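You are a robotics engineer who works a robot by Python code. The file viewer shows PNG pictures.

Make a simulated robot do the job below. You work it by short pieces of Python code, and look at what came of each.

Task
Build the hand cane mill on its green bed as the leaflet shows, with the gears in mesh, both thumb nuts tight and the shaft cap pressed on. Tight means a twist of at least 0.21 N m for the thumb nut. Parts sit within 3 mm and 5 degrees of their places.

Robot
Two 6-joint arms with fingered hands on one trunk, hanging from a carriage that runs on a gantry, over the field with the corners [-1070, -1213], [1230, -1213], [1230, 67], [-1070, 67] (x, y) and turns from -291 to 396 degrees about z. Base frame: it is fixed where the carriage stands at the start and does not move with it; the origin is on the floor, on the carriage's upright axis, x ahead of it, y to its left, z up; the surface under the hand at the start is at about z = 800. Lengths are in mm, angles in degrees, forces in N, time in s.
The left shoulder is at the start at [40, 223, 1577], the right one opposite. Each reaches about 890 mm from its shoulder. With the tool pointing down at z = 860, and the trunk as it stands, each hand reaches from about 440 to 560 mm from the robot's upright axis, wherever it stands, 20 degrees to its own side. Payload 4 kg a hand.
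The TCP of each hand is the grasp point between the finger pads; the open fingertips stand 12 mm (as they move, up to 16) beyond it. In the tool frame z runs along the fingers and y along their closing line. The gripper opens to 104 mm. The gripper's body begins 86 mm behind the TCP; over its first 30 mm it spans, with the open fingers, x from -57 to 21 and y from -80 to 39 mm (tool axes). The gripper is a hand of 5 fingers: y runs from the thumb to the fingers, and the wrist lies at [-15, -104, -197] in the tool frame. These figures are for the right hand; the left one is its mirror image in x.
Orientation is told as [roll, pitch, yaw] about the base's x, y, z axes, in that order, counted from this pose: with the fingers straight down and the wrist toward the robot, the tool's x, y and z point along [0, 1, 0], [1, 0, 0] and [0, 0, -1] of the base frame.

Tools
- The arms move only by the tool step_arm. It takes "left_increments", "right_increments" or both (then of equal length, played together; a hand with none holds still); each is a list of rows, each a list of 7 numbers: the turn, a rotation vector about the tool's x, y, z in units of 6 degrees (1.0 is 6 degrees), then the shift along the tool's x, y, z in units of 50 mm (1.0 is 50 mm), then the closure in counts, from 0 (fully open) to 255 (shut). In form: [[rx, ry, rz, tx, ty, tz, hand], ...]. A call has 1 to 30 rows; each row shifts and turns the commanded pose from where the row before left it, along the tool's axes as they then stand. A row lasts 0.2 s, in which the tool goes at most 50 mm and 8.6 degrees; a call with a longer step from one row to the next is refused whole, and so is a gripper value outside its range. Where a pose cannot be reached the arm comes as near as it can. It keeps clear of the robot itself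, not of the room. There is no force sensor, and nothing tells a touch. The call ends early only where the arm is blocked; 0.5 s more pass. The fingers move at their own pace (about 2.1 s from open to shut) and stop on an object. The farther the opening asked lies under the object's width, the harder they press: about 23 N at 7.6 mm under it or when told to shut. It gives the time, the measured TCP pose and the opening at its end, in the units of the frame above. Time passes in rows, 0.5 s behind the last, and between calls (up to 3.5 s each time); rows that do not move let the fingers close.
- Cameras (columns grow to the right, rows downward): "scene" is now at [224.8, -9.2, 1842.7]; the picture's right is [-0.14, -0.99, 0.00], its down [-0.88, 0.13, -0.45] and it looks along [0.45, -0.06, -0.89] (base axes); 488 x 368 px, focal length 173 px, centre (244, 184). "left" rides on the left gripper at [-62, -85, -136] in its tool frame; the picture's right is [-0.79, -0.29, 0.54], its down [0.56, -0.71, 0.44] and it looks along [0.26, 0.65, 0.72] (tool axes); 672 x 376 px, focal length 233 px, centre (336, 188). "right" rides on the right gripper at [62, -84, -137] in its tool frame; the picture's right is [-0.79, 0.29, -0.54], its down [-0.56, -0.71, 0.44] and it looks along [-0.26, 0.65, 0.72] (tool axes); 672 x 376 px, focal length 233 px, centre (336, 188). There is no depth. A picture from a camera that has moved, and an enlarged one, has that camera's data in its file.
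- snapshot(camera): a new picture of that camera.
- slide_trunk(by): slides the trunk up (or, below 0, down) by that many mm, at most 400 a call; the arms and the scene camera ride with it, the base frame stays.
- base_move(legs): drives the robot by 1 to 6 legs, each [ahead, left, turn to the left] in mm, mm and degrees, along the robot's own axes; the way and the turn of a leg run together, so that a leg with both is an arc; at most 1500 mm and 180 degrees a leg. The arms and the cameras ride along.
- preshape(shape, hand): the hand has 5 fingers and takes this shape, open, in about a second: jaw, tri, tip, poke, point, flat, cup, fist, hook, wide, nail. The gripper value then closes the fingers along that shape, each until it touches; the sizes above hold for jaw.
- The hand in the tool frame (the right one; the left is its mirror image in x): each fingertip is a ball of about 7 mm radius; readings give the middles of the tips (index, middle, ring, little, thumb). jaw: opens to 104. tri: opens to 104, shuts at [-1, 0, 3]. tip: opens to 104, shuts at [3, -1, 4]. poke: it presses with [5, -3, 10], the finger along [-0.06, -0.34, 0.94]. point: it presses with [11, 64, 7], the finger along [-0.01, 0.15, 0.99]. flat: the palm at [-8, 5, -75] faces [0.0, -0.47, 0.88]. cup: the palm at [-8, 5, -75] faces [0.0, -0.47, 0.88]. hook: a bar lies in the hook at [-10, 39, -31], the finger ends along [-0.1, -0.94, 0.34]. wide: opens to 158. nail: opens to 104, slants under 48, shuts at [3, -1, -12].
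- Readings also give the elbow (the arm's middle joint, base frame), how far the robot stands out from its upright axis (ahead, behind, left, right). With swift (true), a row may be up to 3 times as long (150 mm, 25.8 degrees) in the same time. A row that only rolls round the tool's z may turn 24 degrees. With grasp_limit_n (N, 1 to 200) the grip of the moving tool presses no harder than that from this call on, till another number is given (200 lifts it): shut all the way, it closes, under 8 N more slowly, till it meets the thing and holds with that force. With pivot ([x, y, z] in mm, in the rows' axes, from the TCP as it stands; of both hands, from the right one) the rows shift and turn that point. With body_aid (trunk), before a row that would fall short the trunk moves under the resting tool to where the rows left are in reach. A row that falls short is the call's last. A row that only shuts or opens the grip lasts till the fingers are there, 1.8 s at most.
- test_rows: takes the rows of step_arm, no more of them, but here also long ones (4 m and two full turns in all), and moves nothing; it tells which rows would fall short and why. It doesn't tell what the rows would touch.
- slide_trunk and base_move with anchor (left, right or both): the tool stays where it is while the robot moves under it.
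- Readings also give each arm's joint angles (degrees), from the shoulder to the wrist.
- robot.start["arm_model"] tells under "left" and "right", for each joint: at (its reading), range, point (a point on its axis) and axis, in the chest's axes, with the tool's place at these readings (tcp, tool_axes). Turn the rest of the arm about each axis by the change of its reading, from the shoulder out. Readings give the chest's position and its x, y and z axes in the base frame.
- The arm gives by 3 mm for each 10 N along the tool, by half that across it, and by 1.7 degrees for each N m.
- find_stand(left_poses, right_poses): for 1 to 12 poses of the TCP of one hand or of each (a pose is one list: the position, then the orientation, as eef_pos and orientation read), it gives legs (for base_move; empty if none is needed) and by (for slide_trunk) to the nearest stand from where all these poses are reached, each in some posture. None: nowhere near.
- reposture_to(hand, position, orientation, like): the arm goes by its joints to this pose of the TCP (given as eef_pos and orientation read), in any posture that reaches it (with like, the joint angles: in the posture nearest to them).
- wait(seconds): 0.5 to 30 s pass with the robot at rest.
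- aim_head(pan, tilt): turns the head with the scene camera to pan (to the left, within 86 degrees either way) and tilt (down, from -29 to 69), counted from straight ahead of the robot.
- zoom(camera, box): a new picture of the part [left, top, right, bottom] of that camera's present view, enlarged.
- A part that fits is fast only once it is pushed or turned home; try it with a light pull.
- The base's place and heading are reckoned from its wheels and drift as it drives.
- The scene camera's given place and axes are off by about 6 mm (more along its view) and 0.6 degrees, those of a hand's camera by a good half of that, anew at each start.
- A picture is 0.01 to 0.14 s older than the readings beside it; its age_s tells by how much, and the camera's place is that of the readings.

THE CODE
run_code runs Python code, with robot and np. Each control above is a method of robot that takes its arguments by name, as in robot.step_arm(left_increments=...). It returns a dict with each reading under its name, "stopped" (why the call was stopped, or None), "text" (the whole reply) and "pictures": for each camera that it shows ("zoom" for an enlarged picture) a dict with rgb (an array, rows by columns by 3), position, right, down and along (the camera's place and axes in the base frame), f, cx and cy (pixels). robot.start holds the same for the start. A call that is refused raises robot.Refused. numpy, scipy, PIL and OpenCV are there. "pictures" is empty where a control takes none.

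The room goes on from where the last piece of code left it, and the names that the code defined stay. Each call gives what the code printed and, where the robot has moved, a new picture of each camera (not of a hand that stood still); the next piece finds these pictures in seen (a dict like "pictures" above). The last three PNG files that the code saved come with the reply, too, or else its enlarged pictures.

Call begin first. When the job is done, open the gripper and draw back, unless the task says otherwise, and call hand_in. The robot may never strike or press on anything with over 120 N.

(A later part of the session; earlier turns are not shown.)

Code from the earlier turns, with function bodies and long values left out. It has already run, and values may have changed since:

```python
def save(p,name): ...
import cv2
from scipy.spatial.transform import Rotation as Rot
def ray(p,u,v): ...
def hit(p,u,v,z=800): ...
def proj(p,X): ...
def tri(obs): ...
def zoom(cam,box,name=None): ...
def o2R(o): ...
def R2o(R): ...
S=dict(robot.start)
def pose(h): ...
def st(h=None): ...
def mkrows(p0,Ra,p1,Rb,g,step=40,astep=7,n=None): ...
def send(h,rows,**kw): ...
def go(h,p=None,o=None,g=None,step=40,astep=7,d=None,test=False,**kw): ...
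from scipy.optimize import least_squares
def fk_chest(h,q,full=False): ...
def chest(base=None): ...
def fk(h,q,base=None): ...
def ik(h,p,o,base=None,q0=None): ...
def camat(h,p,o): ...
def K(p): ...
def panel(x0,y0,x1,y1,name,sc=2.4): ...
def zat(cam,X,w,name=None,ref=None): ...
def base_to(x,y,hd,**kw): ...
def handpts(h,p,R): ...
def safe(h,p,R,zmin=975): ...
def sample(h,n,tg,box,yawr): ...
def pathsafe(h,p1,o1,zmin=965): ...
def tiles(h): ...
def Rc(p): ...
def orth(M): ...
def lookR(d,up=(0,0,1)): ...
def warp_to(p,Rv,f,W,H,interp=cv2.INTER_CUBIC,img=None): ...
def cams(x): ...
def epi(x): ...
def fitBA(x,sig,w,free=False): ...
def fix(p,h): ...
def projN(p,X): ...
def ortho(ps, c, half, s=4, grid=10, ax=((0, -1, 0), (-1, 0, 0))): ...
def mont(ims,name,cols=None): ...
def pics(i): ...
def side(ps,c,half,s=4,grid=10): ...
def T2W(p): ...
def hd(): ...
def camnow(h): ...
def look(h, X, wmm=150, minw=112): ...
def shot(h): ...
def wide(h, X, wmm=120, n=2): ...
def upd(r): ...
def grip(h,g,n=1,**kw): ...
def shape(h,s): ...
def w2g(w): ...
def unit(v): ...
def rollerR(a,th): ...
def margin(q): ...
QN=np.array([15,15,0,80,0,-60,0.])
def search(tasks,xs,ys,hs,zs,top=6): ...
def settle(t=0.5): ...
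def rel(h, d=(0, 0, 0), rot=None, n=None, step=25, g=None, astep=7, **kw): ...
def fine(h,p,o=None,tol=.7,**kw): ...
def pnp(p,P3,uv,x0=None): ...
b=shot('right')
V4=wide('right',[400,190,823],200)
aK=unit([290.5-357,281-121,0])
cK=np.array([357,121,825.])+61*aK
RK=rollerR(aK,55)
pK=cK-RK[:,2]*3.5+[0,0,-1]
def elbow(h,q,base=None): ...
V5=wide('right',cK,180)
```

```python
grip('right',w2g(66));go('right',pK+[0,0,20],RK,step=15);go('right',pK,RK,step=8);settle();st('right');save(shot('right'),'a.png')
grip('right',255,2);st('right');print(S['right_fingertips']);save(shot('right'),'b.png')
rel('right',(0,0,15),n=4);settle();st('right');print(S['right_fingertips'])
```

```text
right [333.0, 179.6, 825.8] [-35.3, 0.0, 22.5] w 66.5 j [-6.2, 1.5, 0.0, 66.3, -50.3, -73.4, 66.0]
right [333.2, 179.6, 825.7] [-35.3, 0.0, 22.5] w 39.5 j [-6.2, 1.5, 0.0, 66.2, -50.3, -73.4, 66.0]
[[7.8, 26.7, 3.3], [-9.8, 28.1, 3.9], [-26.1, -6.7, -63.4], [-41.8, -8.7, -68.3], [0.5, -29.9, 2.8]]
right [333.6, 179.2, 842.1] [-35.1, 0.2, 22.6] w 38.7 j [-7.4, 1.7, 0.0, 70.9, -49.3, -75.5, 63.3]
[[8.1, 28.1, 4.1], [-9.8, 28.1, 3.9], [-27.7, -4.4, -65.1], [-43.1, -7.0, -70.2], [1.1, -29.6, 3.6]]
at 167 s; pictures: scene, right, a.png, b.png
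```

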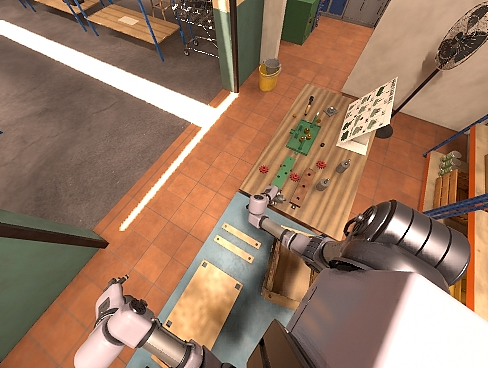

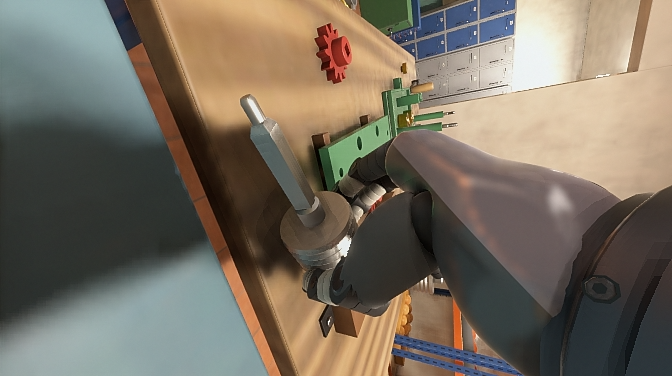

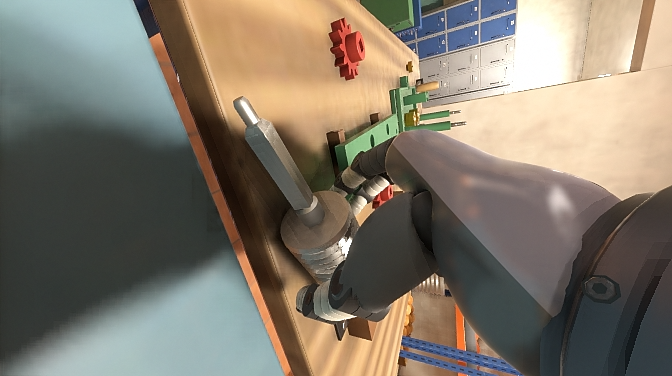

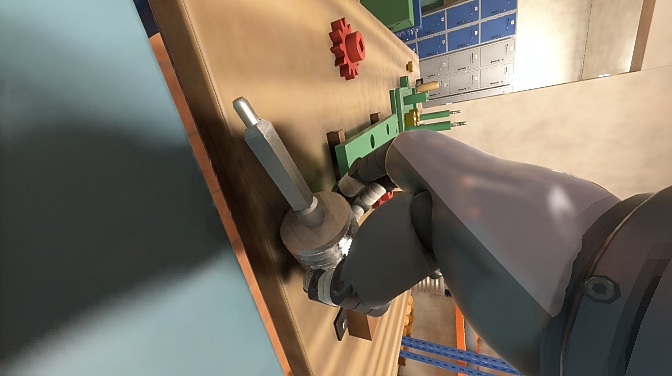

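```python
def pathq(h,wps,base=None,q0=None,n=6,pr=True):
    q=np.array(S[h+'_joint angles']) if q0 is None else q0;p0,Ra=pose(h) if q0 is None else fk(h,q0,base);out=[]
    for p1,o in wps:
        Rb=np.array(o) if np.ndim(o)==2 else o2R(o);rv=Rot.from_matrix(Ra.T@Rb).as_rotvec();p1=np.array(p1,float)
        for t in np.linspace(0,1,n+1)[1:]:
            q,e=ik(h,p0+(p1-p0)*t,Ra@Rot.from_rotvec(rv*t).as_matrix(),base,q);out.append((q,e))
            if pr: print((p0+(p1-p0)*t).round(),q.round(),e,'elbow',elbow(h,q,base)[3].round(),'wrist',elbow(h,q,base)[5].round())
        p0,Ra=p1,Rb
    return out
pathq('right',[([333,180,980],RK),([330,350,1030],[55,0,10])])
res=search([('right',[850,171,875],[55,0,0]),('right',[850,171,1000],[55,0,0])],[350,450,550],[-250,-150,-50,60],[20,35,50,65],[1380,1480])
```

```text
[334. 179. 865.] [ -9.   2.   0.  77. -48. -79.  60.] 0.0 elbow [ 102.  -47. 1133.] wrist [ 199.  233. 1035.]
[333. 179. 888.] [-10.   2.   0.  83. -48. -82.  56.] 0.0 elbow [ 101.  -54. 1134.] wrist [ 198.  233. 1058.]
[333. 180. 911.] [-11.   2.   0.  88. -47. -84.  53.] 0.0 elbow [ 100.  -59. 1134.] wrist [ 198.  233. 1081.]
[333. 180. 934.] [-11.   2.   0.  93. -47. -87.  50.] 0.0 elbow [ 100.  -62. 1135.] wrist [ 198.  233. 1104.]
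[333. 180. 957.] [-12.   2.   0.  97. -47. -90.  47.] 0.0 elbow [ 101.  -64. 1135.] wrist [ 198.  233. 1127.]
[333. 180. 980.] [-12.   2.   0. 101. -47. -93.  44.] 0.0 elbow [ 101.  -64. 1135.] wrist [ 198.  233. 1150.]
[332. 208. 988.] [-13.   5.   0. 108. -38. -90.  52.] 0.0 elbow [ 114.  -75. 1137.] wrist [ 211.  220. 1176.]
[332. 237. 997.] [-16.   8.   0. 113. -29. -84.  62.] 0.0 elbow [ 132.  -92. 1142.] wrist [ 225.  203. 1190.]
[ 332.  265. 1005.] [-19.  12.   0. 116. -23. -74.  74.] 0.0 elbow [ 150. -113. 1149.] wrist [ 237.  186. 1192.]
[ 331.  293. 1013.] [-21.  15.   0. 116. -20. -62.  88.] 0.0 elbow [ 164. -130. 1157.] wrist [ 246.  172. 1181.]
[ 330.  322. 1022.] [-23.  16.   0. 112. -23. -47. 103.] 0.0 elbow [ 171. -139. 1161.] wrist [ 253.  164. 1160.]
[ 330.  350. 1030.] [-22.  16.   0. 104. -35. -30. 125.] 0.0 elbow [ 172. -136. 1161.] wrist [ 257.  164. 1131.]
(np.float64(6.7), [350, 60, 35, 1380], [[-15, -1, 0, 103, 23, -28, 40], [-14, -2, 0, 124, 14, -49, 50]])
(np.float64(5.4), [350, -150, 65, 1380], [[-12, 5, 0, 87, -45, -20, 123], [-12, 3, 0, 114, -21, -44, 95]])
(np.float64(4.9), [350, -50, 50, 1380], [[-13, -2, 0, 96, -9, -20, 74], [-13, -4, 0, 120, -5, -44, 68]])
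(np.float64(4.0), [350, -250, 65, 1380], [[4, -1, 0, 71, -52, -21, 125], [4, -5, 0, 99, -27, -43, 92]])
(np.float64(2.2), [350, -50, 65, 1380], [[-27, 16, 0, 93, -58, -17, 149], [-31, 20, 0, 123, -25, -39, 116]])
(np.float64(1.5), [350, -50, 65, 1480], [[-20, 21, 0, 89, 135, 17, -39], [-28, 15, 0, 100, -46, -21, 135]])
at 167 s; pictures: none, as the robot has not moved
```

```python
go('right',[333,180,980],RK,step=20);go('right',[330,320,1050],[55,0,15],step=20,astep=4);settle();st('right');print(S['right_fingertips'])
for o in [[0,0,hd()-90],[0,0,hd()-120]]:
    print(ik('left',T2W([400,250,1100]),o))
go('left',T2W([400,250,1100]),[0,0,hd()-90]);settle();st('left')
```

```text
right [329.1, 320.6, 1049.1] [54.6, -0.2, 15.0] w 0.0 j [-29.5, 23.5, 0.0, 109.9, -30.9, -28.6, 126.6]
[[6.0, 6.0, 4.0], [-10.6, 0.7, 3.5], [-27.0, -4.4, -66.3], [-43.0, -6.3, -71.2], [0.3, -0.1, 1.9]]
(array([   8.8 ,   24.13,    0.  ,  119.42,   67.89, -109.75,  -57.28]), 0.0)
(array([   9.09,   29.33,    0.  ,  116.92,   80.  , -115.  ,  -79.87]), 51.9)
left [-303.4, 418.4, 1098.5] [-0.2, -0.2, -10.4] w 103.7 j [8.7, 24.5, 0.0, 119.1, 68.5, -109.4, -57.3]
at 179 s; pictures: scene, right, left
```

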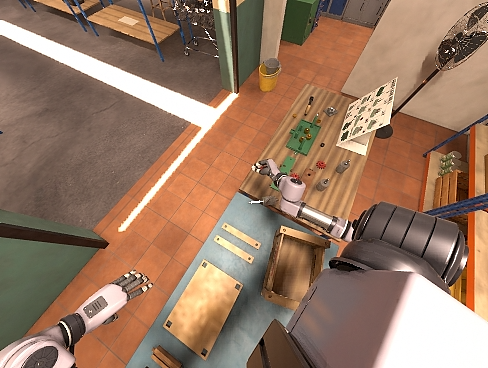

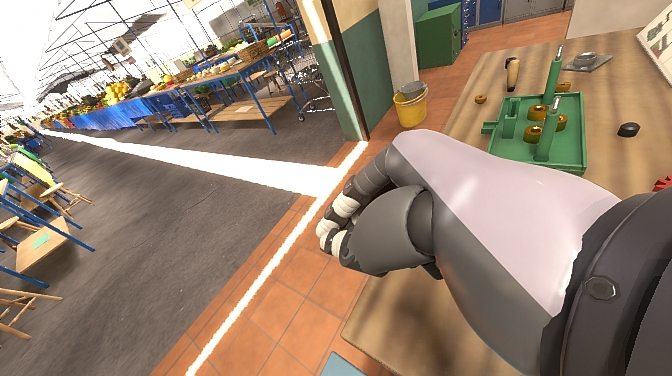

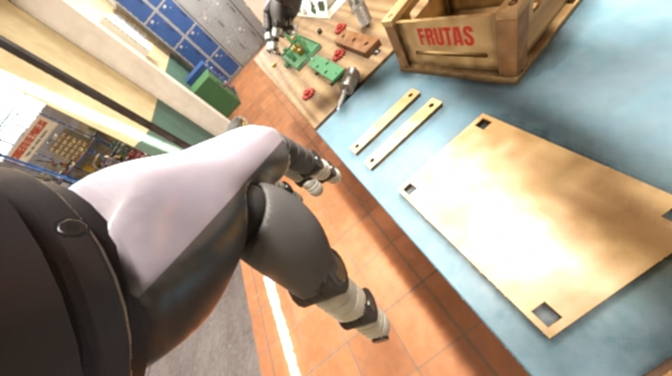

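```python
sc=robot.snapshot(camera='scene')['pictures']['scene']
Z1=zat('scene',[300,220,810],82,'a.png',sc)
save(look('left',[300,220,810],200),'b.png')
```

```text
at 179 s; pictures: a.png, b.png
```

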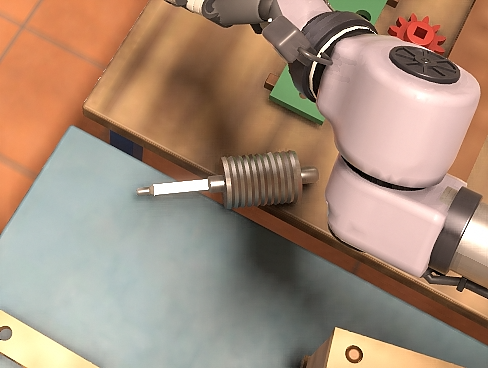

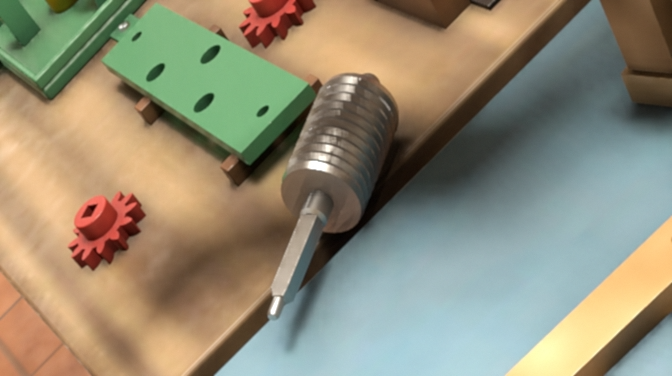

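```python
shape('right','jaw');go('right',T2W([480,-200,1130]),[0,0,hd()]);
oL=[0,-35,hd()-60]
for p in [[480,120,1120],[520,150,1120],[500,200,1120]]:
    c=camat('left',T2W(p),oL);print(c['position'],proj(c,pose('right')[0]),ik('left',T2W(p),oL))
go('left',T2W([520,150,1120]),oL);settle();st()
```

```text
[-277.79  365.47 1182.65] [431.33  92.72] (array([  1.91,  10.97,   0.  , 117.85,  67.39, -70.28, -48.62]), 0.0)
[-299.88  410.33 1182.65] [456.61  73.32] (array([  8.39,  15.73,   0.  , 109.11,  73.13, -68.97, -50.88]), 0.0)
[-352.71  399.92 1182.65] [448.7   74.31] (array([  4.47,  27.77,   0.  , 110.12,  84.67, -63.16, -52.56]), 0.0)
left [-182.7, 520.5, 1118.1] [0.2, -34.8, 19.2] w 103.7 j [8.6, 15.9, 0.0, 108.5, 73.4, -69.0, -51.5]
right [178.4, 401.4, 1120.2] [6.7, -3.8, 71.4] w 102.6 j [4.5, -11.4, 0.0, 124.4, -9.1, -87.2, 3.6]
base [-129.9, -19.4, 79.5] chest [-130.3, -20.5, 1478.2] t 185.3
at 185 s; pictures: scene, right, left
```

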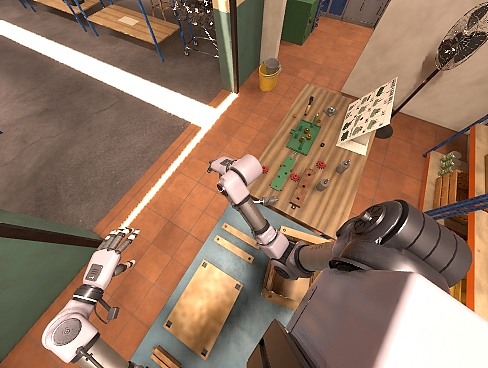

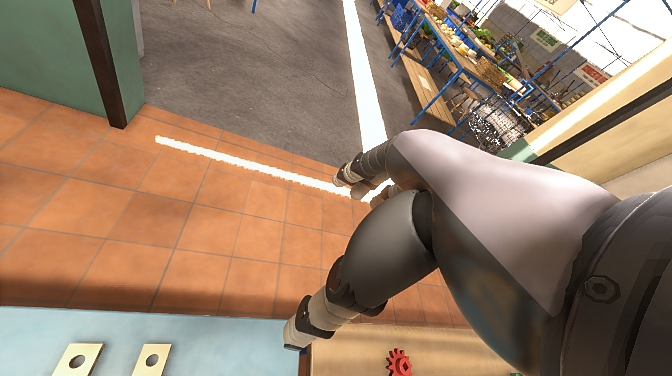

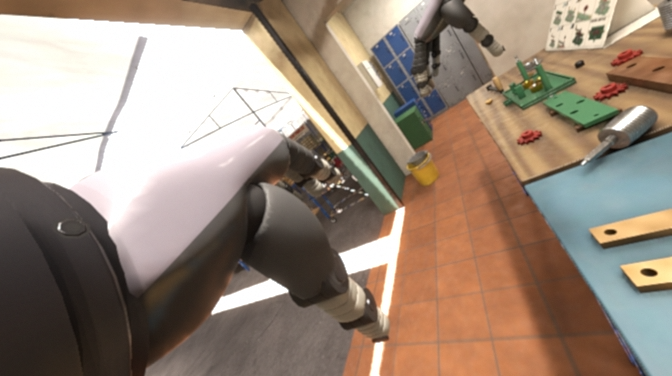

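```python
STD=set(robot.start.keys())
def upd(r):
    S.update({k:v for k,v in r.items() if k!='pictures'})
    if r.get('stopped'): print('STOPPED:',r['stopped'])
    S['short']=False
    for k in r:
        if k not in STD and 'joints allow' not in k: print('  >>',k,r[k]);S['short']=S['short'] or 'reach' in k
    return r
def send(h,rows,**kw):
    r=None
    for i in range(0,len(rows),30):
        r=upd(robot.step_arm(**{h+'_increments':rows[i:i+30]},**kw))
        if r.get('stopped') or S['short']: raise RuntimeError('move ended early: '+str(S[h+'_eef_pos']))
    return r
go('right',T2W([500,-260,1080]),[0,0,hd()+8]);settle();st('right')
def toolview(h,cam,plane='yz',c=(0,0,-40),half=(85,65),s=4):
    p,R=pose(h);X=p+R@np.array(c,float);pic=look(cam,X,2.2*max(half))
    q=dict(pic);q['position']=R.T@(pic['position']-p)
    for k in ('right','down','along'): q[k]=R.T@pic[k]
    ax={'yz':((0,-1,0),(0,0,1)),'xz':((1,0,0),(0,0,1))}[plane]
    return ortho(q,c,half,s,ax=ax),q['position']
ims=[]
for s_,w in [('jaw',70),('jaw',44),('tri',44),('tri',20)]:
    if S['right_shape']!=s_: shape('right',s_)
    grip('right',w2g(w));im,cp=toolview('right','left');ims.append(im)
print(cp);mont(ims,'a.png',2)
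```

```text
right [219.1, 422.6, 1080.1] [0.0, 0.1, 87.6] w 102.6 j [8.2, 1.1, 0.0, 114.1, 6.0, -85.6, -6.6]
[ 521.26  -30.6  -106.09]
at 194 s; pictures: scene, right, a.png
```

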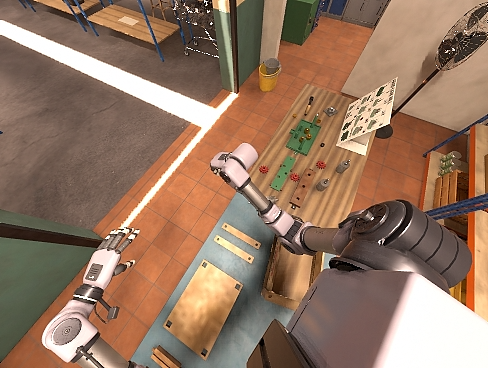

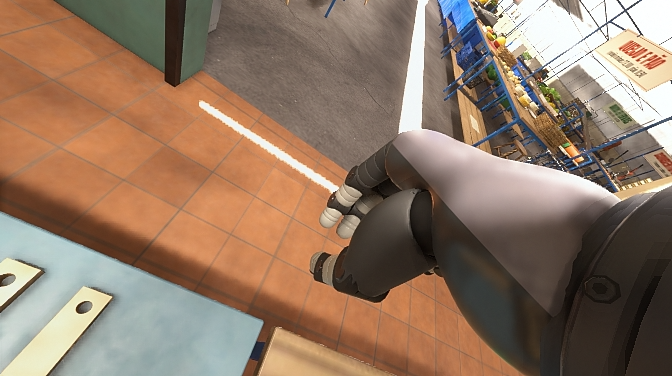

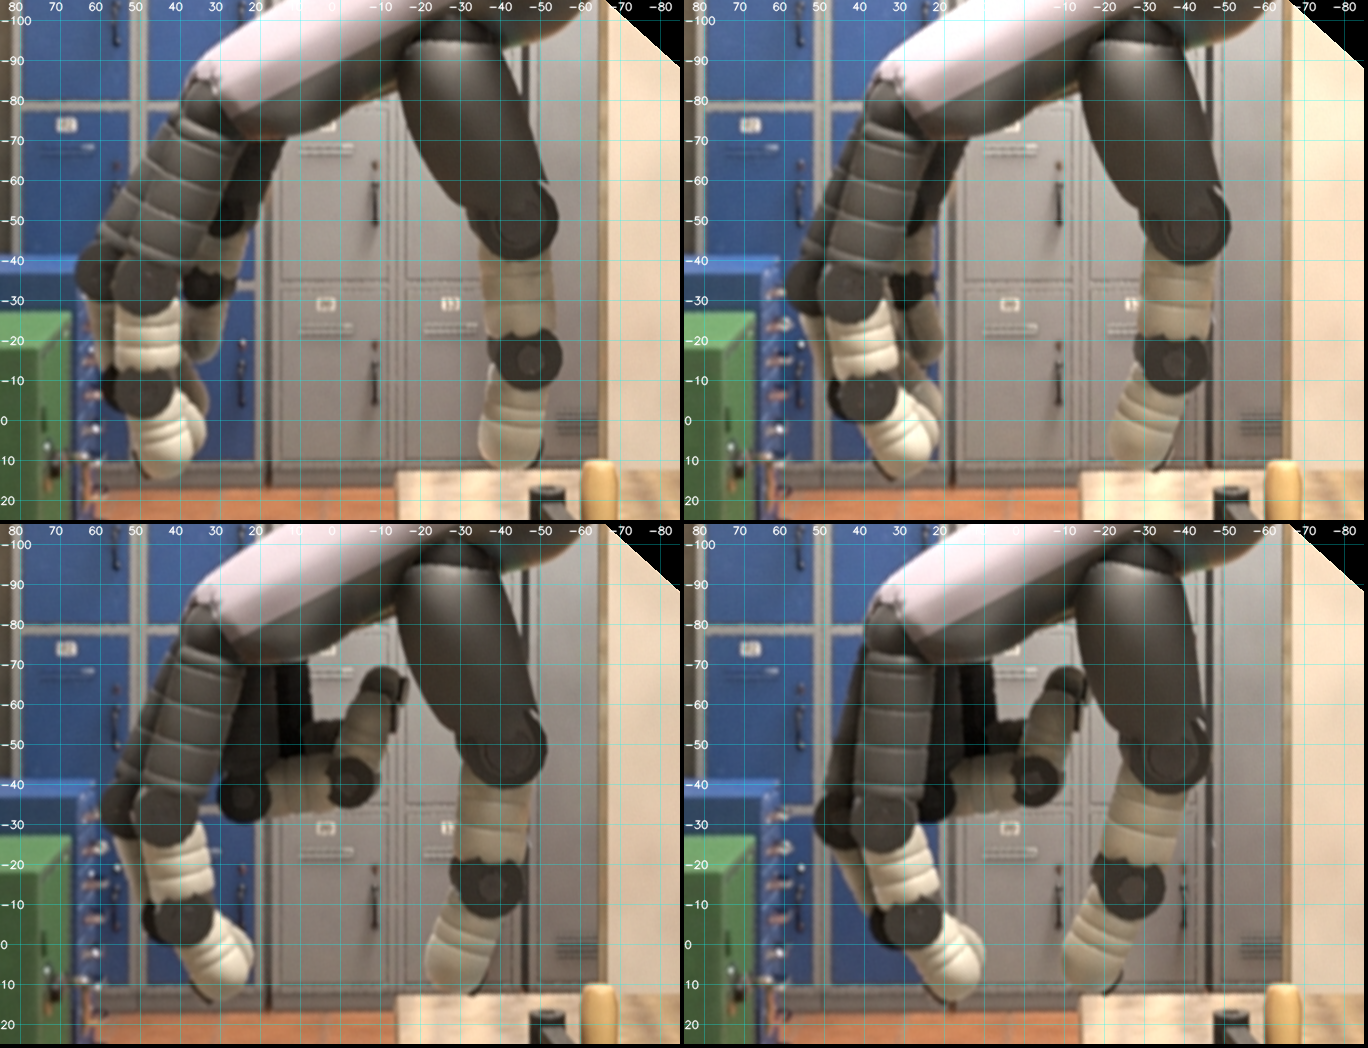

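```python
grip('right',w2g(70))
go('right',[360,260,1000],[0,0,70]);settle();V6=wide('right',[310,200,825],200)
go('right',[325,190,920],[-25,0,35]);settle();V7=wide('right',[310,200,825],200);st('right')
mont([ortho(W_,[305,200,825],(100,80),5) for W_ in (V6,V7)],'a.png',1)
```

```text
right [325.3, 190.6, 919.0] [-25.2, 0.1, 34.8] w 69.1 j [-18.7, 3.1, 0.0, 98.8, -41.4, -72.1, 47.7]
at 200 s; pictures: scene, right, a.png
```

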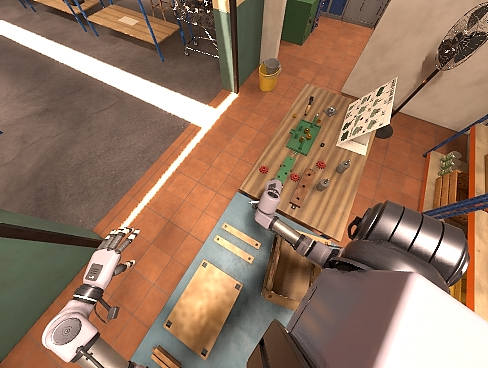

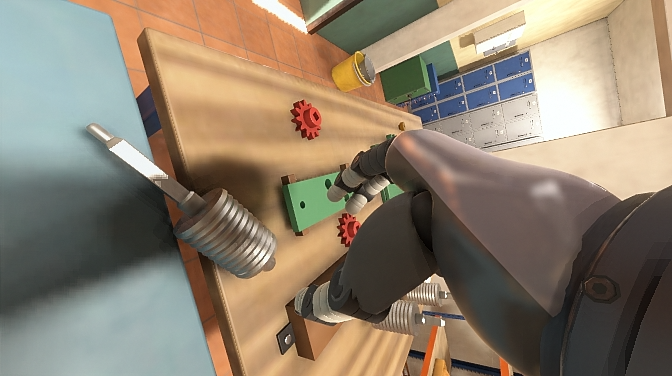

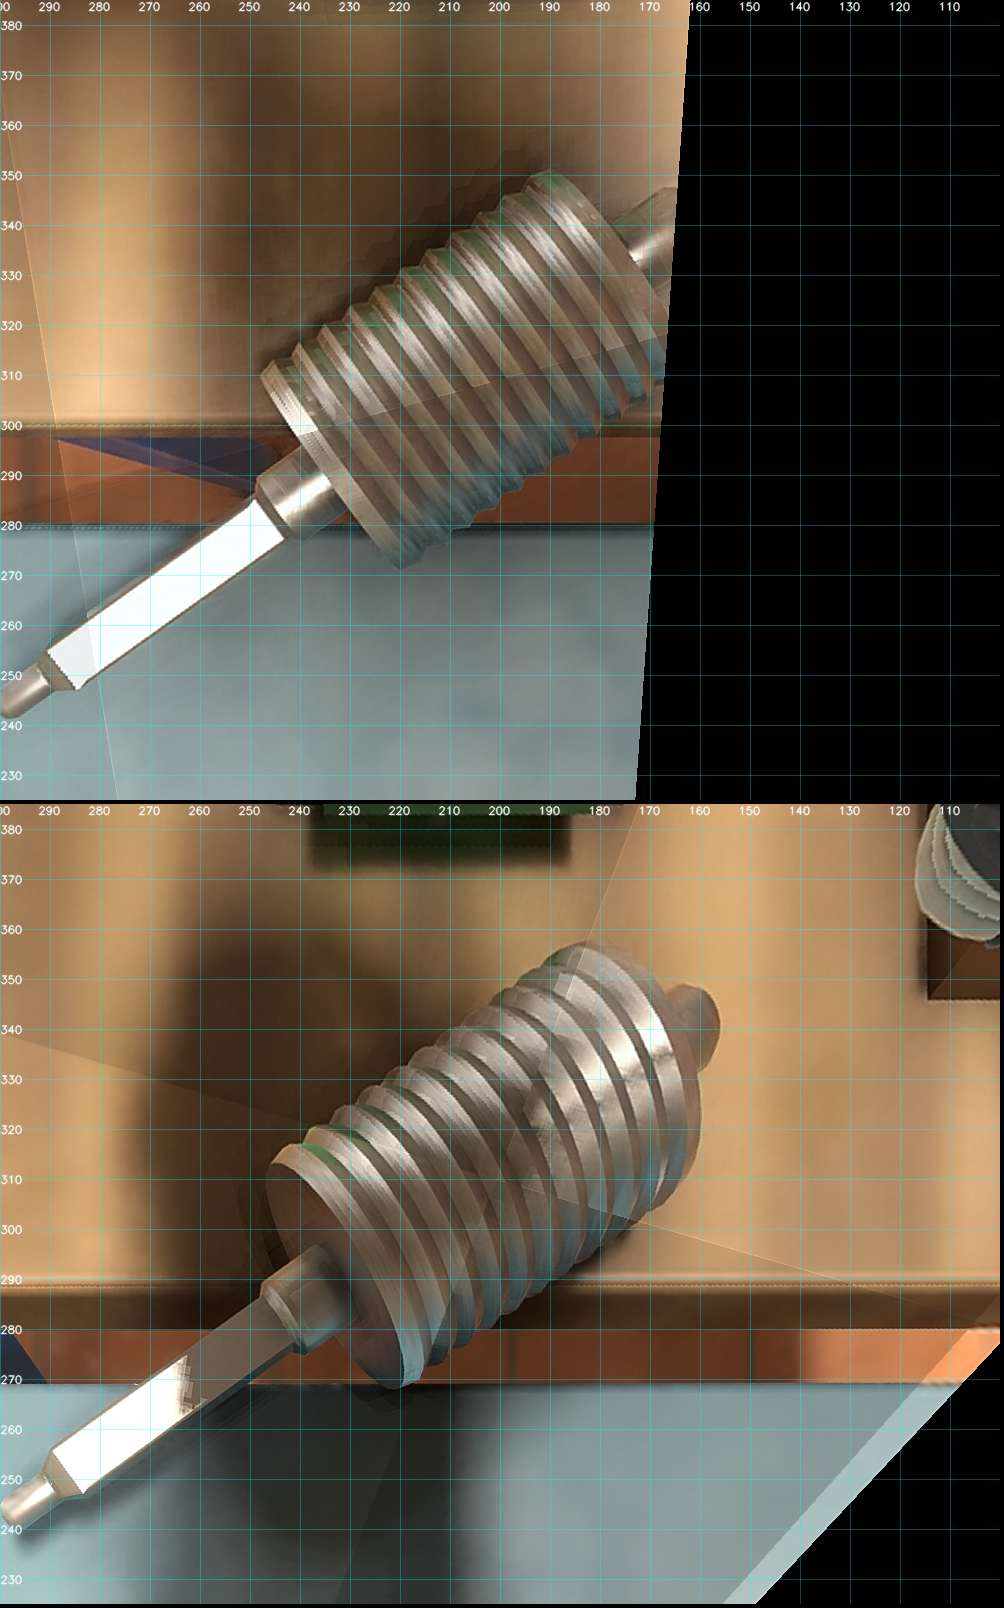

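```python
aK=unit([-99.5,142,0]);cK=np.array([342.5,157.5,825.])+60*aK;RK=rollerR(aK,60);pK=cK-RK[:,2]*3.5+[0,0,-9]+RK[:,1]*1.0;print(cK,pK,R2o(RK))
grip('right',w2g(66));go('right',pK+[0,0,50],RK,step=15);go('right',pK+[0,0,20],RK,step=15);go('right',pK,RK,step=7);settle();st('right');ims=[shot('right')['rgb']]
grip('right',255,2);st('right');print(S['right_fingertips']);ims.append(shot('right')['rgb'])
rel('right',(4,3,10),n=4);
for k in range(4):
    st('right');print(S['right_fingertips']);ims.append(shot('right')['rgb']);settle(2)
mont([cv2.resize(i[60:330,170:420],None,fx=2,fy=2,interpolation=cv2.INTER_CUBIC) for i in ims],'a.png',3)
```

```text
[308.07 206.64 825.  ] [307.88 208.64 819.03] [-30.     0.    35.02]
right [307.4, 209.3, 820.9] [-29.8, -0.2, 35.3] w 66.6 j [-9.7, -0.8, 0.0, 69.8, -54.5, -61.5, 62.1]
right [308.0, 207.6, 819.2] [-29.8, -0.2, 35.3] w 38.0 j [-9.7, -0.8, 0.0, 69.6, -54.6, -61.4, 62.2]
[[8.2, 26.2, 3.8], [-9.8, 28.7, 4.2], [-27.4, -6.5, -62.4], [-41.8, -9.2, -68.2], [0.2, -28.5, 3.4]]
right [312.5, 211.8, 828.5] [-29.7, -0.2, 35.2] w 37.6 j [-9.6, -0.4, 0.0, 71.6, -53.1, -62.5, 60.2]
[[8.2, 26.2, 3.8], [-9.8, 28.7, 4.2], [-27.5, -4.9, -65.3], [-43.7, -6.5, -71.0], [1.0, -28.2, 2.7]]
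right [312.4, 211.6, 828.4] [-29.7, -0.3, 35.1] w 37.6 j [-9.6, -0.4, 0.0, 71.6, -53.1, -62.5, 60.2]
[[8.2, 26.2, 3.8], [-9.8, 28.7, 4.2], [-27.5, -4.9, -65.3], [-43.7, -6.5, -71.0], [0.3, -27.5, 2.8]]
right [312.4, 211.6, 828.4] [-29.7, -0.3, 35.1] w 37.6 j [-9.6, -0.4, 0.0, 71.6, -53.1, -62.5, 60.2]
[[8.2, 26.2, 3.8], [-9.8, 28.7, 4.2], [-27.5, -4.9, -65.3], [-43.7, -6.5, -71.0], [0.3, -27.5, 2.8]]
right [312.4, 211.6, 828.4] [-29.7, -0.3, 35.1] w 37.6 j [-9.6, -0.4, 0.0, 71.6, -53.1, -62.5, 60.2]
[[8.2, 26.2, 3.8], [-9.8, 28.7, 4.2], [-27.5, -4.9, -65.3], [-43.7, -6.5, -71.0], [0.3, -27.5, 2.8]]
at 217 s; pictures: scene, right, a.png
```

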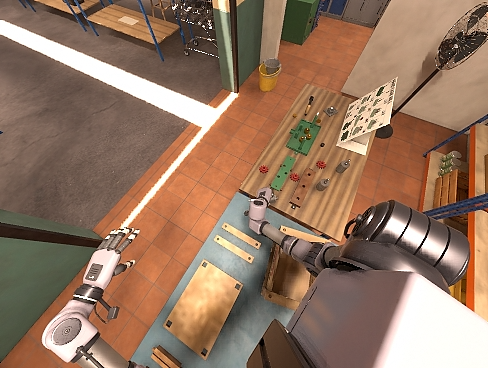

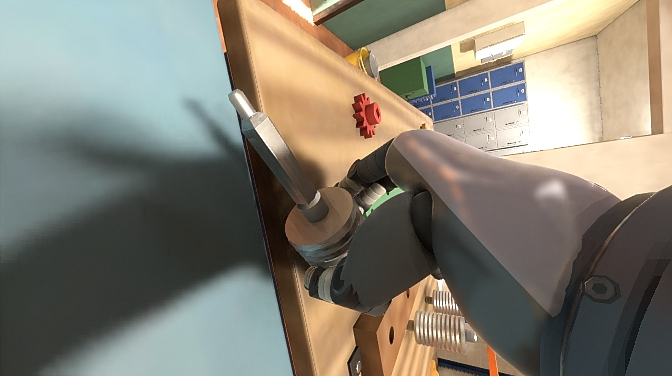

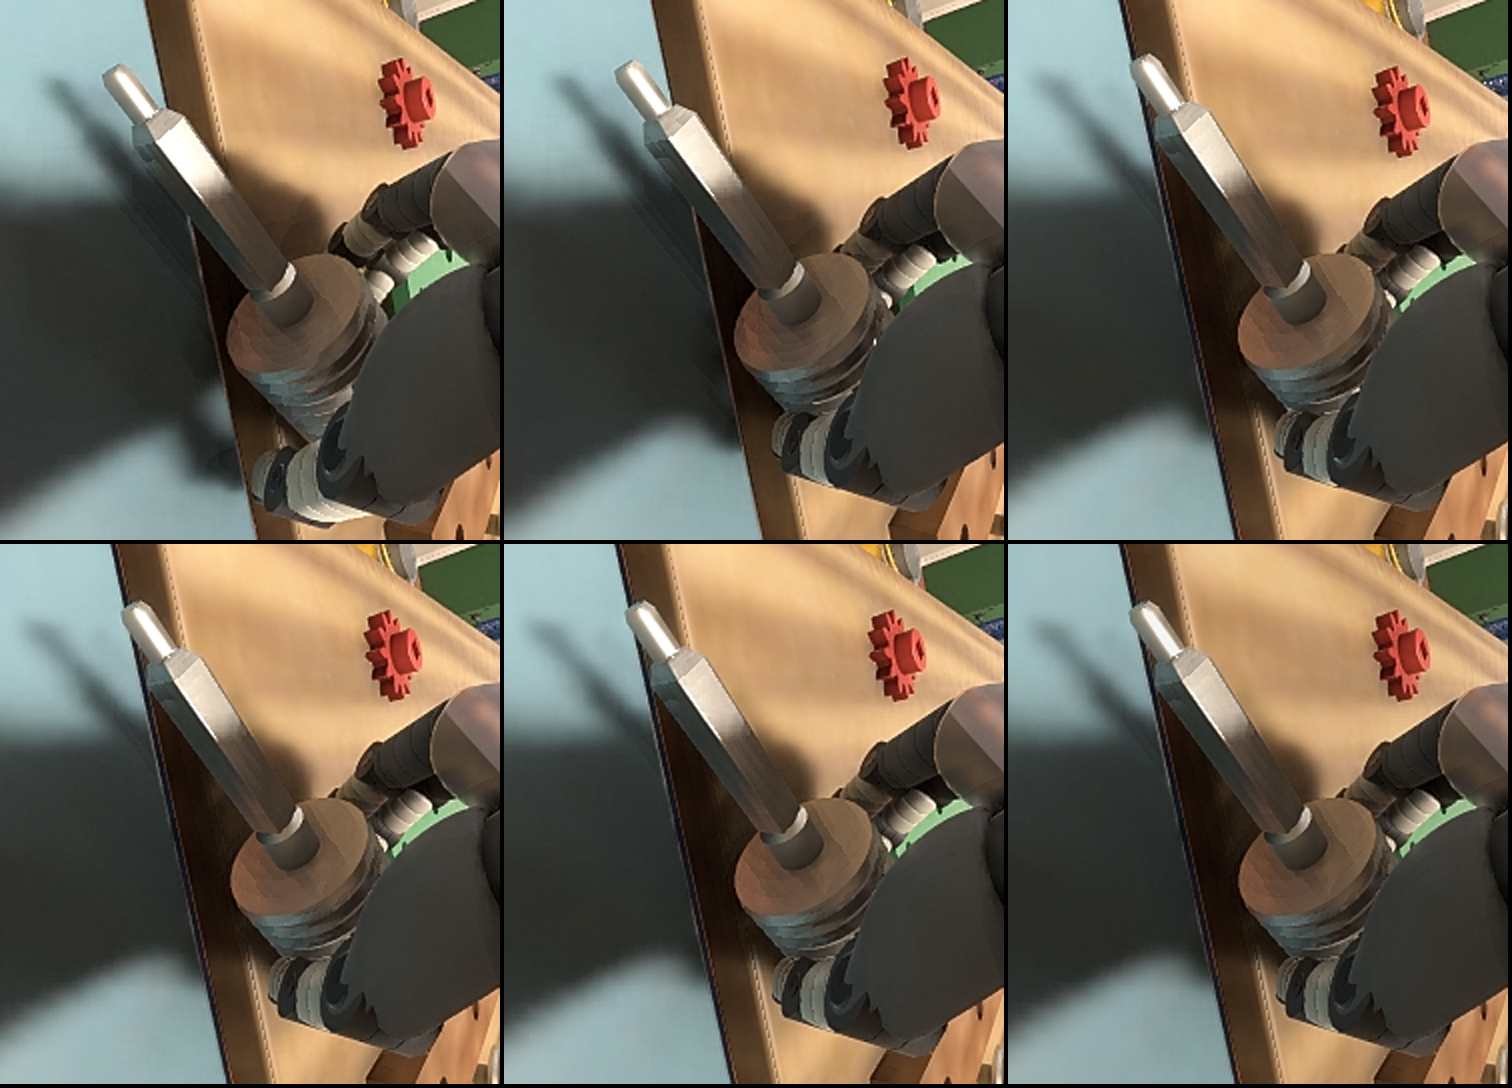

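```python
ims=[]
for d in [(10,0,6),(10,0,6),(5,0,6),(0,0,8),(0,0,8),(0,0,0)]:
    rel('right',d,n=3);st('right');print(S['right_fingertips'][:2],S['right_fingertips'][4]);ims.append(shot('right')['rgb'])
mont([cv2.resize(i[60:330,170:420],None,fx=2,fy=2,interpolation=cv2.INTER_CUBIC) for i in ims],'a.png',3)
```

```text
right [321.9, 211.6, 836.2] [-29.7, -0.3, 35.1] w 36.6 j [-9.8, 0.7, 0.0, 73.2, -51.4, -63.0, 58.8]
[[8.2, 26.2, 3.8], [-9.8, 28.7, 4.2]] [0.3, -27.5, 2.8]
right [331.3, 211.7, 841.0] [-29.7, -0.3, 35.1] w 36.6 j [-9.8, 1.9, 0.0, 74.4, -49.7, -63.6, 57.5]
[[8.2, 26.2, 3.8], [-9.8, 28.7, 4.2]] [0.3, -27.5, 2.8]
right [336.5, 211.2, 847.0] [-29.8, -0.1, 35.2] w 36.6 j [-10.1, 2.4, 0.0, 75.8, -48.8, -64.2, 56.4]
[[8.2, 26.2, 3.8], [-9.8, 28.7, 4.2]] [0.3, -27.5, 2.8]
right [336.4, 212.7, 855.4] [-29.7, -0.2, 35.1] w 36.7 j [-10.4, 2.5, 0.0, 77.9, -48.1, -65.4, 55.0]
[[8.2, 26.2, 3.8], [-9.8, 28.7, 4.2]] [0.3, -27.5, 2.8]
right [336.1, 212.8, 863.3] [-29.7, -0.3, 35.1] w 36.4 j [-11.0, 2.4, 0.0, 80.1, -47.7, -66.5, 53.7]
[[7.3, 25.3, 3.9], [-10.6, 28.2, 4.5]] [0.3, -27.5, 2.8]
right [336.0, 212.7, 863.0] [-29.7, -0.1, 35.1] w 36.4 j [-11.0, 2.4, 0.0, 80.0, -47.7, -66.5, 53.8]
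[[7.3, 25.3, 3.9], [-10.6, 28.2, 4.5]] [0.3, -27.5, 2.8]
at 223 s; pictures: scene, right, a.png
```

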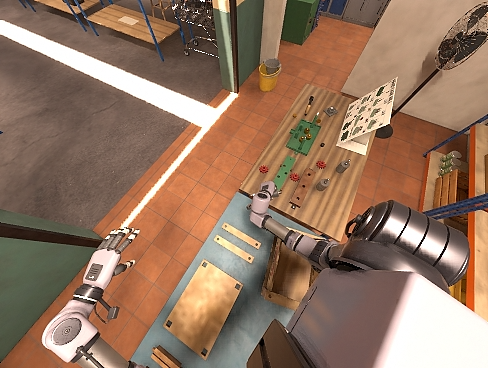

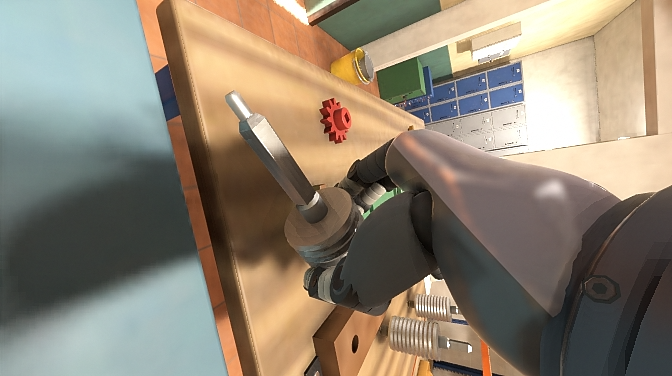

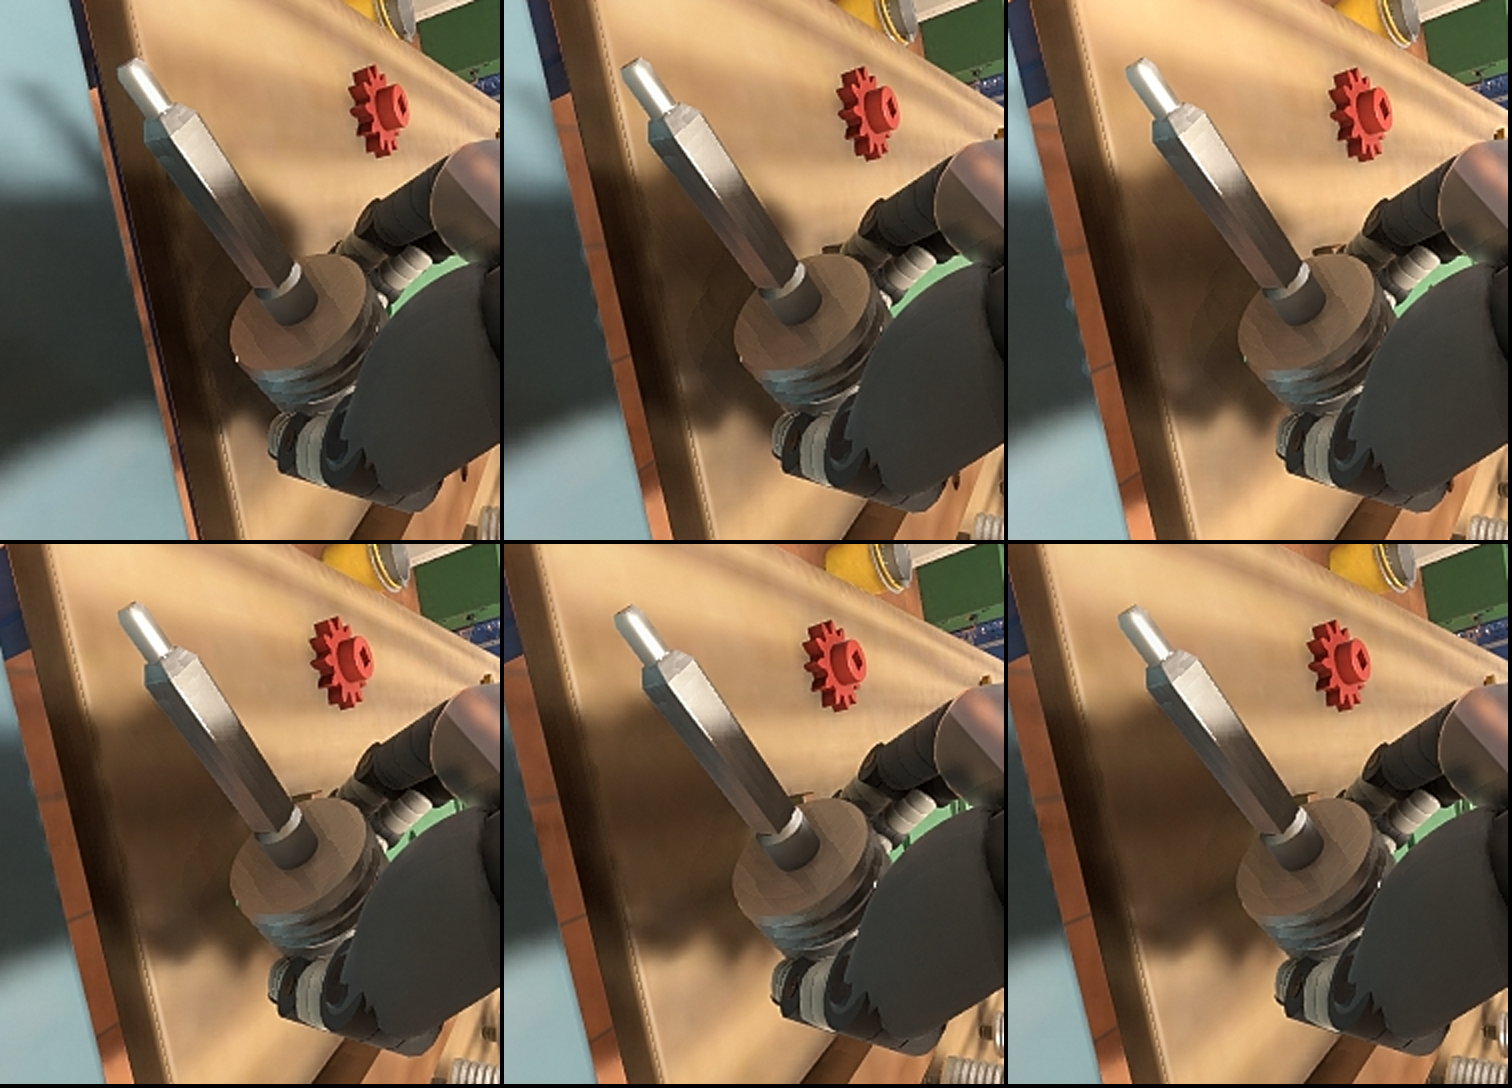

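```python
_=pathq('right',[([370,290,900],[-30,0,25]),([370,300,900],[60,0,15])],n=8)
```

```text
[340. 222. 868.] [ -9.   3.   0.  79. -47. -68.  53.] 0.0 elbow [ 107.  -48. 1134.] wrist [ 206.  234. 1046.]
[344. 232. 872.] [ -7.   3.   0.  78. -46. -70.  53.] 0.0 elbow [ 111.  -37. 1133.] wrist [ 211.  247. 1051.]
[349. 242. 877.] [ -5.   3.   0.  77. -46. -71.  53.] 0.0 elbow [ 114.  -25. 1133.] wrist [ 215.  260. 1055.]
[353. 251. 882.] [ -3.   3.   0.  76. -45. -73.  53.] 0.0 elbow [ 118.  -13. 1133.] wrist [ 220.  273. 1060.]
[357. 261. 886.] [ -1.   3.   0.  75. -45. -74.  53.] 0.0 elbow [ 121.   -1. 1134.] wrist [ 225.  285. 1065.]
[362. 271. 891.] [  1.   4.   0.  73. -44. -75.  54.] 0.0 elbow [ 125.   11. 1135.] wrist [ 229.  298. 1069.]
[366. 280. 895.] [  4.   4.   0.  72. -44. -76.  54.] 0.0 elbow [ 128.   24. 1137.] wrist [ 234.  311. 1074.]
[370. 290. 900.] [  6.   4.   0.  70. -43. -78.  54.] 0.0 elbow [ 132.   36. 1140.] wrist [ 239.  323. 1078.]
[370. 291. 900.] [  1.   6.   0.  78. -36. -73.  59.] 0.0 elbow [ 140.    4. 1136.] wrist [ 252.  293. 1090.]
[370. 292. 900.] [ -4.   9.   0.  85. -29. -67.  65.] 0.0 elbow [ 151.  -29. 1137.] wrist [ 265.  260. 1095.]
[370. 294. 900.] [ -9.  12.   0.  89. -24. -59.  72.] 0.0 elbow [ 163.  -61. 1141.] wrist [ 277.  227. 1092.]
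[370. 295. 900.] [-14.  15.   0.  91. -20. -49.  82.] 0.0 elbow [ 175.  -91. 1149.] wrist [ 288.  195. 1083.]
[370. 296. 900.] [-18.  18.   0.  89. -21. -36.  94.] 0.0 elbow [ 185. -114. 1157.] wrist [ 298.  166. 1067.]
[370. 298. 900.] [-21.  20.   0.  84. -32. -21. 114.] 0.0 elbow [ 193. -128. 1164.] wrist [ 306.  139. 1044.]
[370. 299. 900.] [-22.  25.   0.  74. -76. -10. 172.] 8.9 elbow [ 224. -135. 1177.] wrist [ 309.  122. 1025.]
[370. 300. 900.] [-22.  24.   0.  77. -70. -11. 172.] 50.6 elbow [ 218. -136. 1176.] wrist [ 305.  127. 1035.]
at 223 s; pictures: none, as the robot has not moved
```

```python
_=pathq('right',[([370,300,900],[-30,0,45]),([370,300,900],[15,0,65]),([370,300,900],[60,0,65])],n=4)
QN=np.array([10,15,0,80,60,-40,0.])
res=search([('right',[850,171,875],[60,0,-3]),('right',[850,171,1000],[60,0,-3])],[150,220,290],[-50,0,60],[0,10,20,30],[1430,1480,1540])
```

```text
[344. 235. 872.] [ -8.   3.   0.  80. -46. -66.  50.] 0.0 elbow [ 110.  -46. 1134.] wrist [ 210.  238. 1051.]
[353. 256. 882.] [ -6.   4.   0.  79. -45. -66.  47.] 0.0 elbow [ 117.  -32. 1133.] wrist [ 218.  254. 1060.]
[362. 278. 891.] [ -3.   4.   0.  78. -44. -65.  43.] 0.0 elbow [ 123.  -17. 1134.] wrist [ 227.  270. 1069.]
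[370. 300. 900.] [ -1.   5.   0.  77. -43. -64.  40.] 0.0 elbow [ 130.   -2. 1135.] wrist [ 236.  287. 1078.]
[370. 300. 900.] [ -5.  10.   0.  86. -26. -60.  35.] 0.0 elbow [ 153.  -33. 1137.] wrist [ 268.  256. 1094.]
[370. 300. 900.] [ -9.  16.   0.  91.  -8. -54.  32.] 0.0 elbow [ 186.  -62. 1147.] wrist [ 305.  226. 1101.]
[370. 300. 900.] [-13.  24.   0.  93.  11. -46.  28.] 0.0 elbow [ 224.  -87. 1164.] wrist [ 345.  200. 1098.]
[370. 300. 900.] [-15.  31.   0.  92.  34. -38.  19.] 0.0 elbow [ 260. -100. 1184.] wrist [ 385.  178. 1087.]
[370. 300. 900.] [-15.  36.   0.  89.  58. -33.   8.] 0.0 elbow [ 286. -101. 1200.] wrist [ 417.  163. 1070.]
[370. 300. 900.] [-12.  40.   0.  81.  88. -33. -10.] 0.0 elbow [ 307.  -90. 1213.] wrist [ 445.  150. 1047.]
[370. 300. 900.] [ -7.  41.   0.  67. 113. -42. -29.] 0.0 elbow [ 317.  -65. 1216.] wrist [ 469.  138. 1019.]
[370. 300. 900.] [  3.  39.   0.  47. 126. -57. -41.] 0.0 elbow [ 316.  -21. 1212.] wrist [487. 130. 986.]
(np.float64(7.9), [150, 60, 30, 1430], [[26, 10, 0, 46, 81, -23, -9], [16, 9, 0, 80, 38, -34, 39]])
(np.float64(7.5), [290, 60, 30, 1540], [[18, 8, 0, 30, 132, -28, -65], [-2, 1, 0, 85, 42, -23, 25]])
(np.float64(6.3), [220, 60, 30, 1430], [[10, 6, 0, 68, 58, -21, 13], [5, 5, 0, 94, 30, -36, 44]])
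(np.float64(5.9), [290, 60, 30, 1430], [[-1, 1, 0, 82, 47, -21, 20], [-5, -1, 0, 105, 24, -38, 44]])
(np.float64(5.1), [150, 0, 30, 1430], [[36, 6, 0, 31, 92, -20, -24], [22, 2, 0, 73, 31, -32, 39]])
(np.float64(5.1), [220, 60, 30, 1480], [[17, 8, 0, 50, 91, -20, -20], [6, 5, 0, 85, 37, -29, 36]])
at 223 s; pictures: none, as the robot has not moved
```

```python
ims=[]
def held(h,wmin=10):
    if S[h+'_width']<wmin: raise RuntimeError('lost the part')
try:
  for p,o in [([370,300,890],[-30,0,45]),([370,300,890],[0,0,58]),([370,300,895],[25,0,65]),([370,300,905],[45,0,65]),([370,300,910],[60,0,65])]:
    go('right',p,o,step=8,astep=2.5);st('right');print(S['right_fingertips'][:2],S['right_fingertips'][4]);ims.append(shot('right')['rgb']);held('right',30)
finally:
  mont([cv2.resize(i[60:330,170:420],None,fx=2,fy=2,interpolation=cv2.INTER_CUBIC) for i in ims],'a.png',3)
```

```text
right [370.4, 299.3, 890.1] [-29.9, -0.2, 44.8] w 36.4 j [-0.3, 4.9, 0.0, 74.3, -43.6, -62.3, 42.2]
[[7.3, 25.3, 3.9], [-10.0, 28.1, 3.3]] [0.3, -27.5, 2.8]
right [369.3, 299.4, 889.8] [-0.2, 0.2, 58.2] w 35.8 j [-11.7, 19.9, 0.0, 90.6, 1.9, -45.4, 30.1]
[[7.3, 25.3, 3.9], [-9.6, 28.0, 3.9]] [-0.7, -28.1, 3.3]
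right [372.8, 303.7, 898.5] [25.4, -0.2, 64.9] w 20.9 j [-13.8, 34.8, 0.0, 87.8, 56.0, -33.3, 8.5]
[[6.2, 12.0, 2.1], [-9.7, 9.2, -2.5]] [2.7, 1.5, -4.4]
Traceback (most recent call last):
  File "code44", line 7, in <module>
    go('right',p,o,step=8,astep=2.5);st('right');print(S['right_fingertips'][:2],S['right_fingertips'][4]);ims.append(shot('right')['rgb']);held('right',30)
                                                                                                                                            ~~~~^^^^^^^^^^^^
  File "code44", line 4, in held
    if S[h+'_width']<wmin: raise RuntimeError('lost the part')
                           ^^^^^^^^^^^^^^^^^^^^^^^^^^^^^^^^^^^
RuntimeError: lost the part
at 232 s; pictures: scene, right, a.png
```

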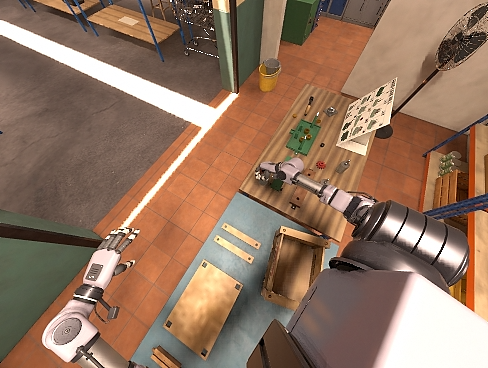

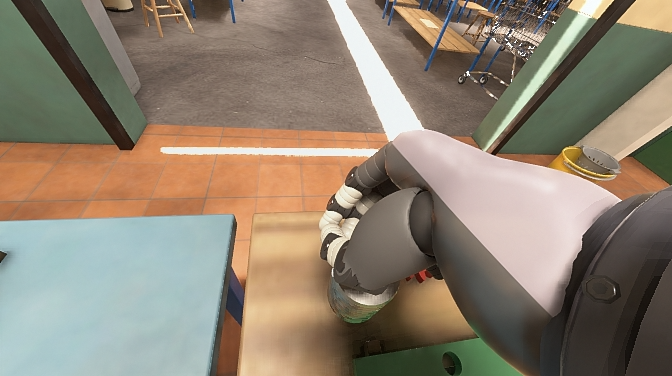

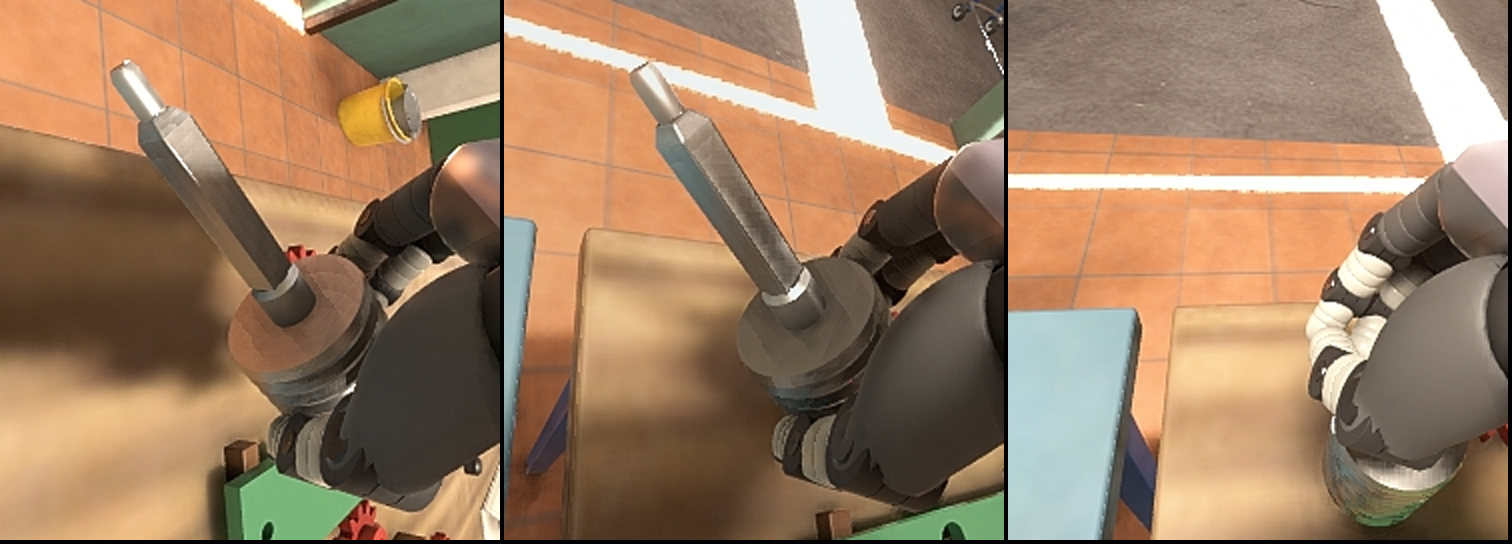

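```python
st('right');print(S['right_fingertips'])
a=look('left',[380,290,870],220);b=zoom('right',[270,190,450,330])
sc=robot.snapshot(camera='scene')['pictures']['scene'];Z1=zat('scene',[380,290,870],82,'c.png',sc)
mont([side(a,[380,290,890],(110,110),4)],'a.png');save(b,'b.png')
```

```text
right [372.8, 303.7, 898.5] [25.4, -0.2, 64.9] w 20.9 j [-13.8, 34.8, 0.0, 87.8, 56.0, -33.3, 8.5]
[[6.2, 12.0, 2.1], [-9.7, 9.2, -2.5], [-26.9, -4.5, -64.6], [-43.7, -6.5, -71.0], [2.7, 1.5, -4.4]]
at 232 s; pictures: c.png, a.png, b.png
```

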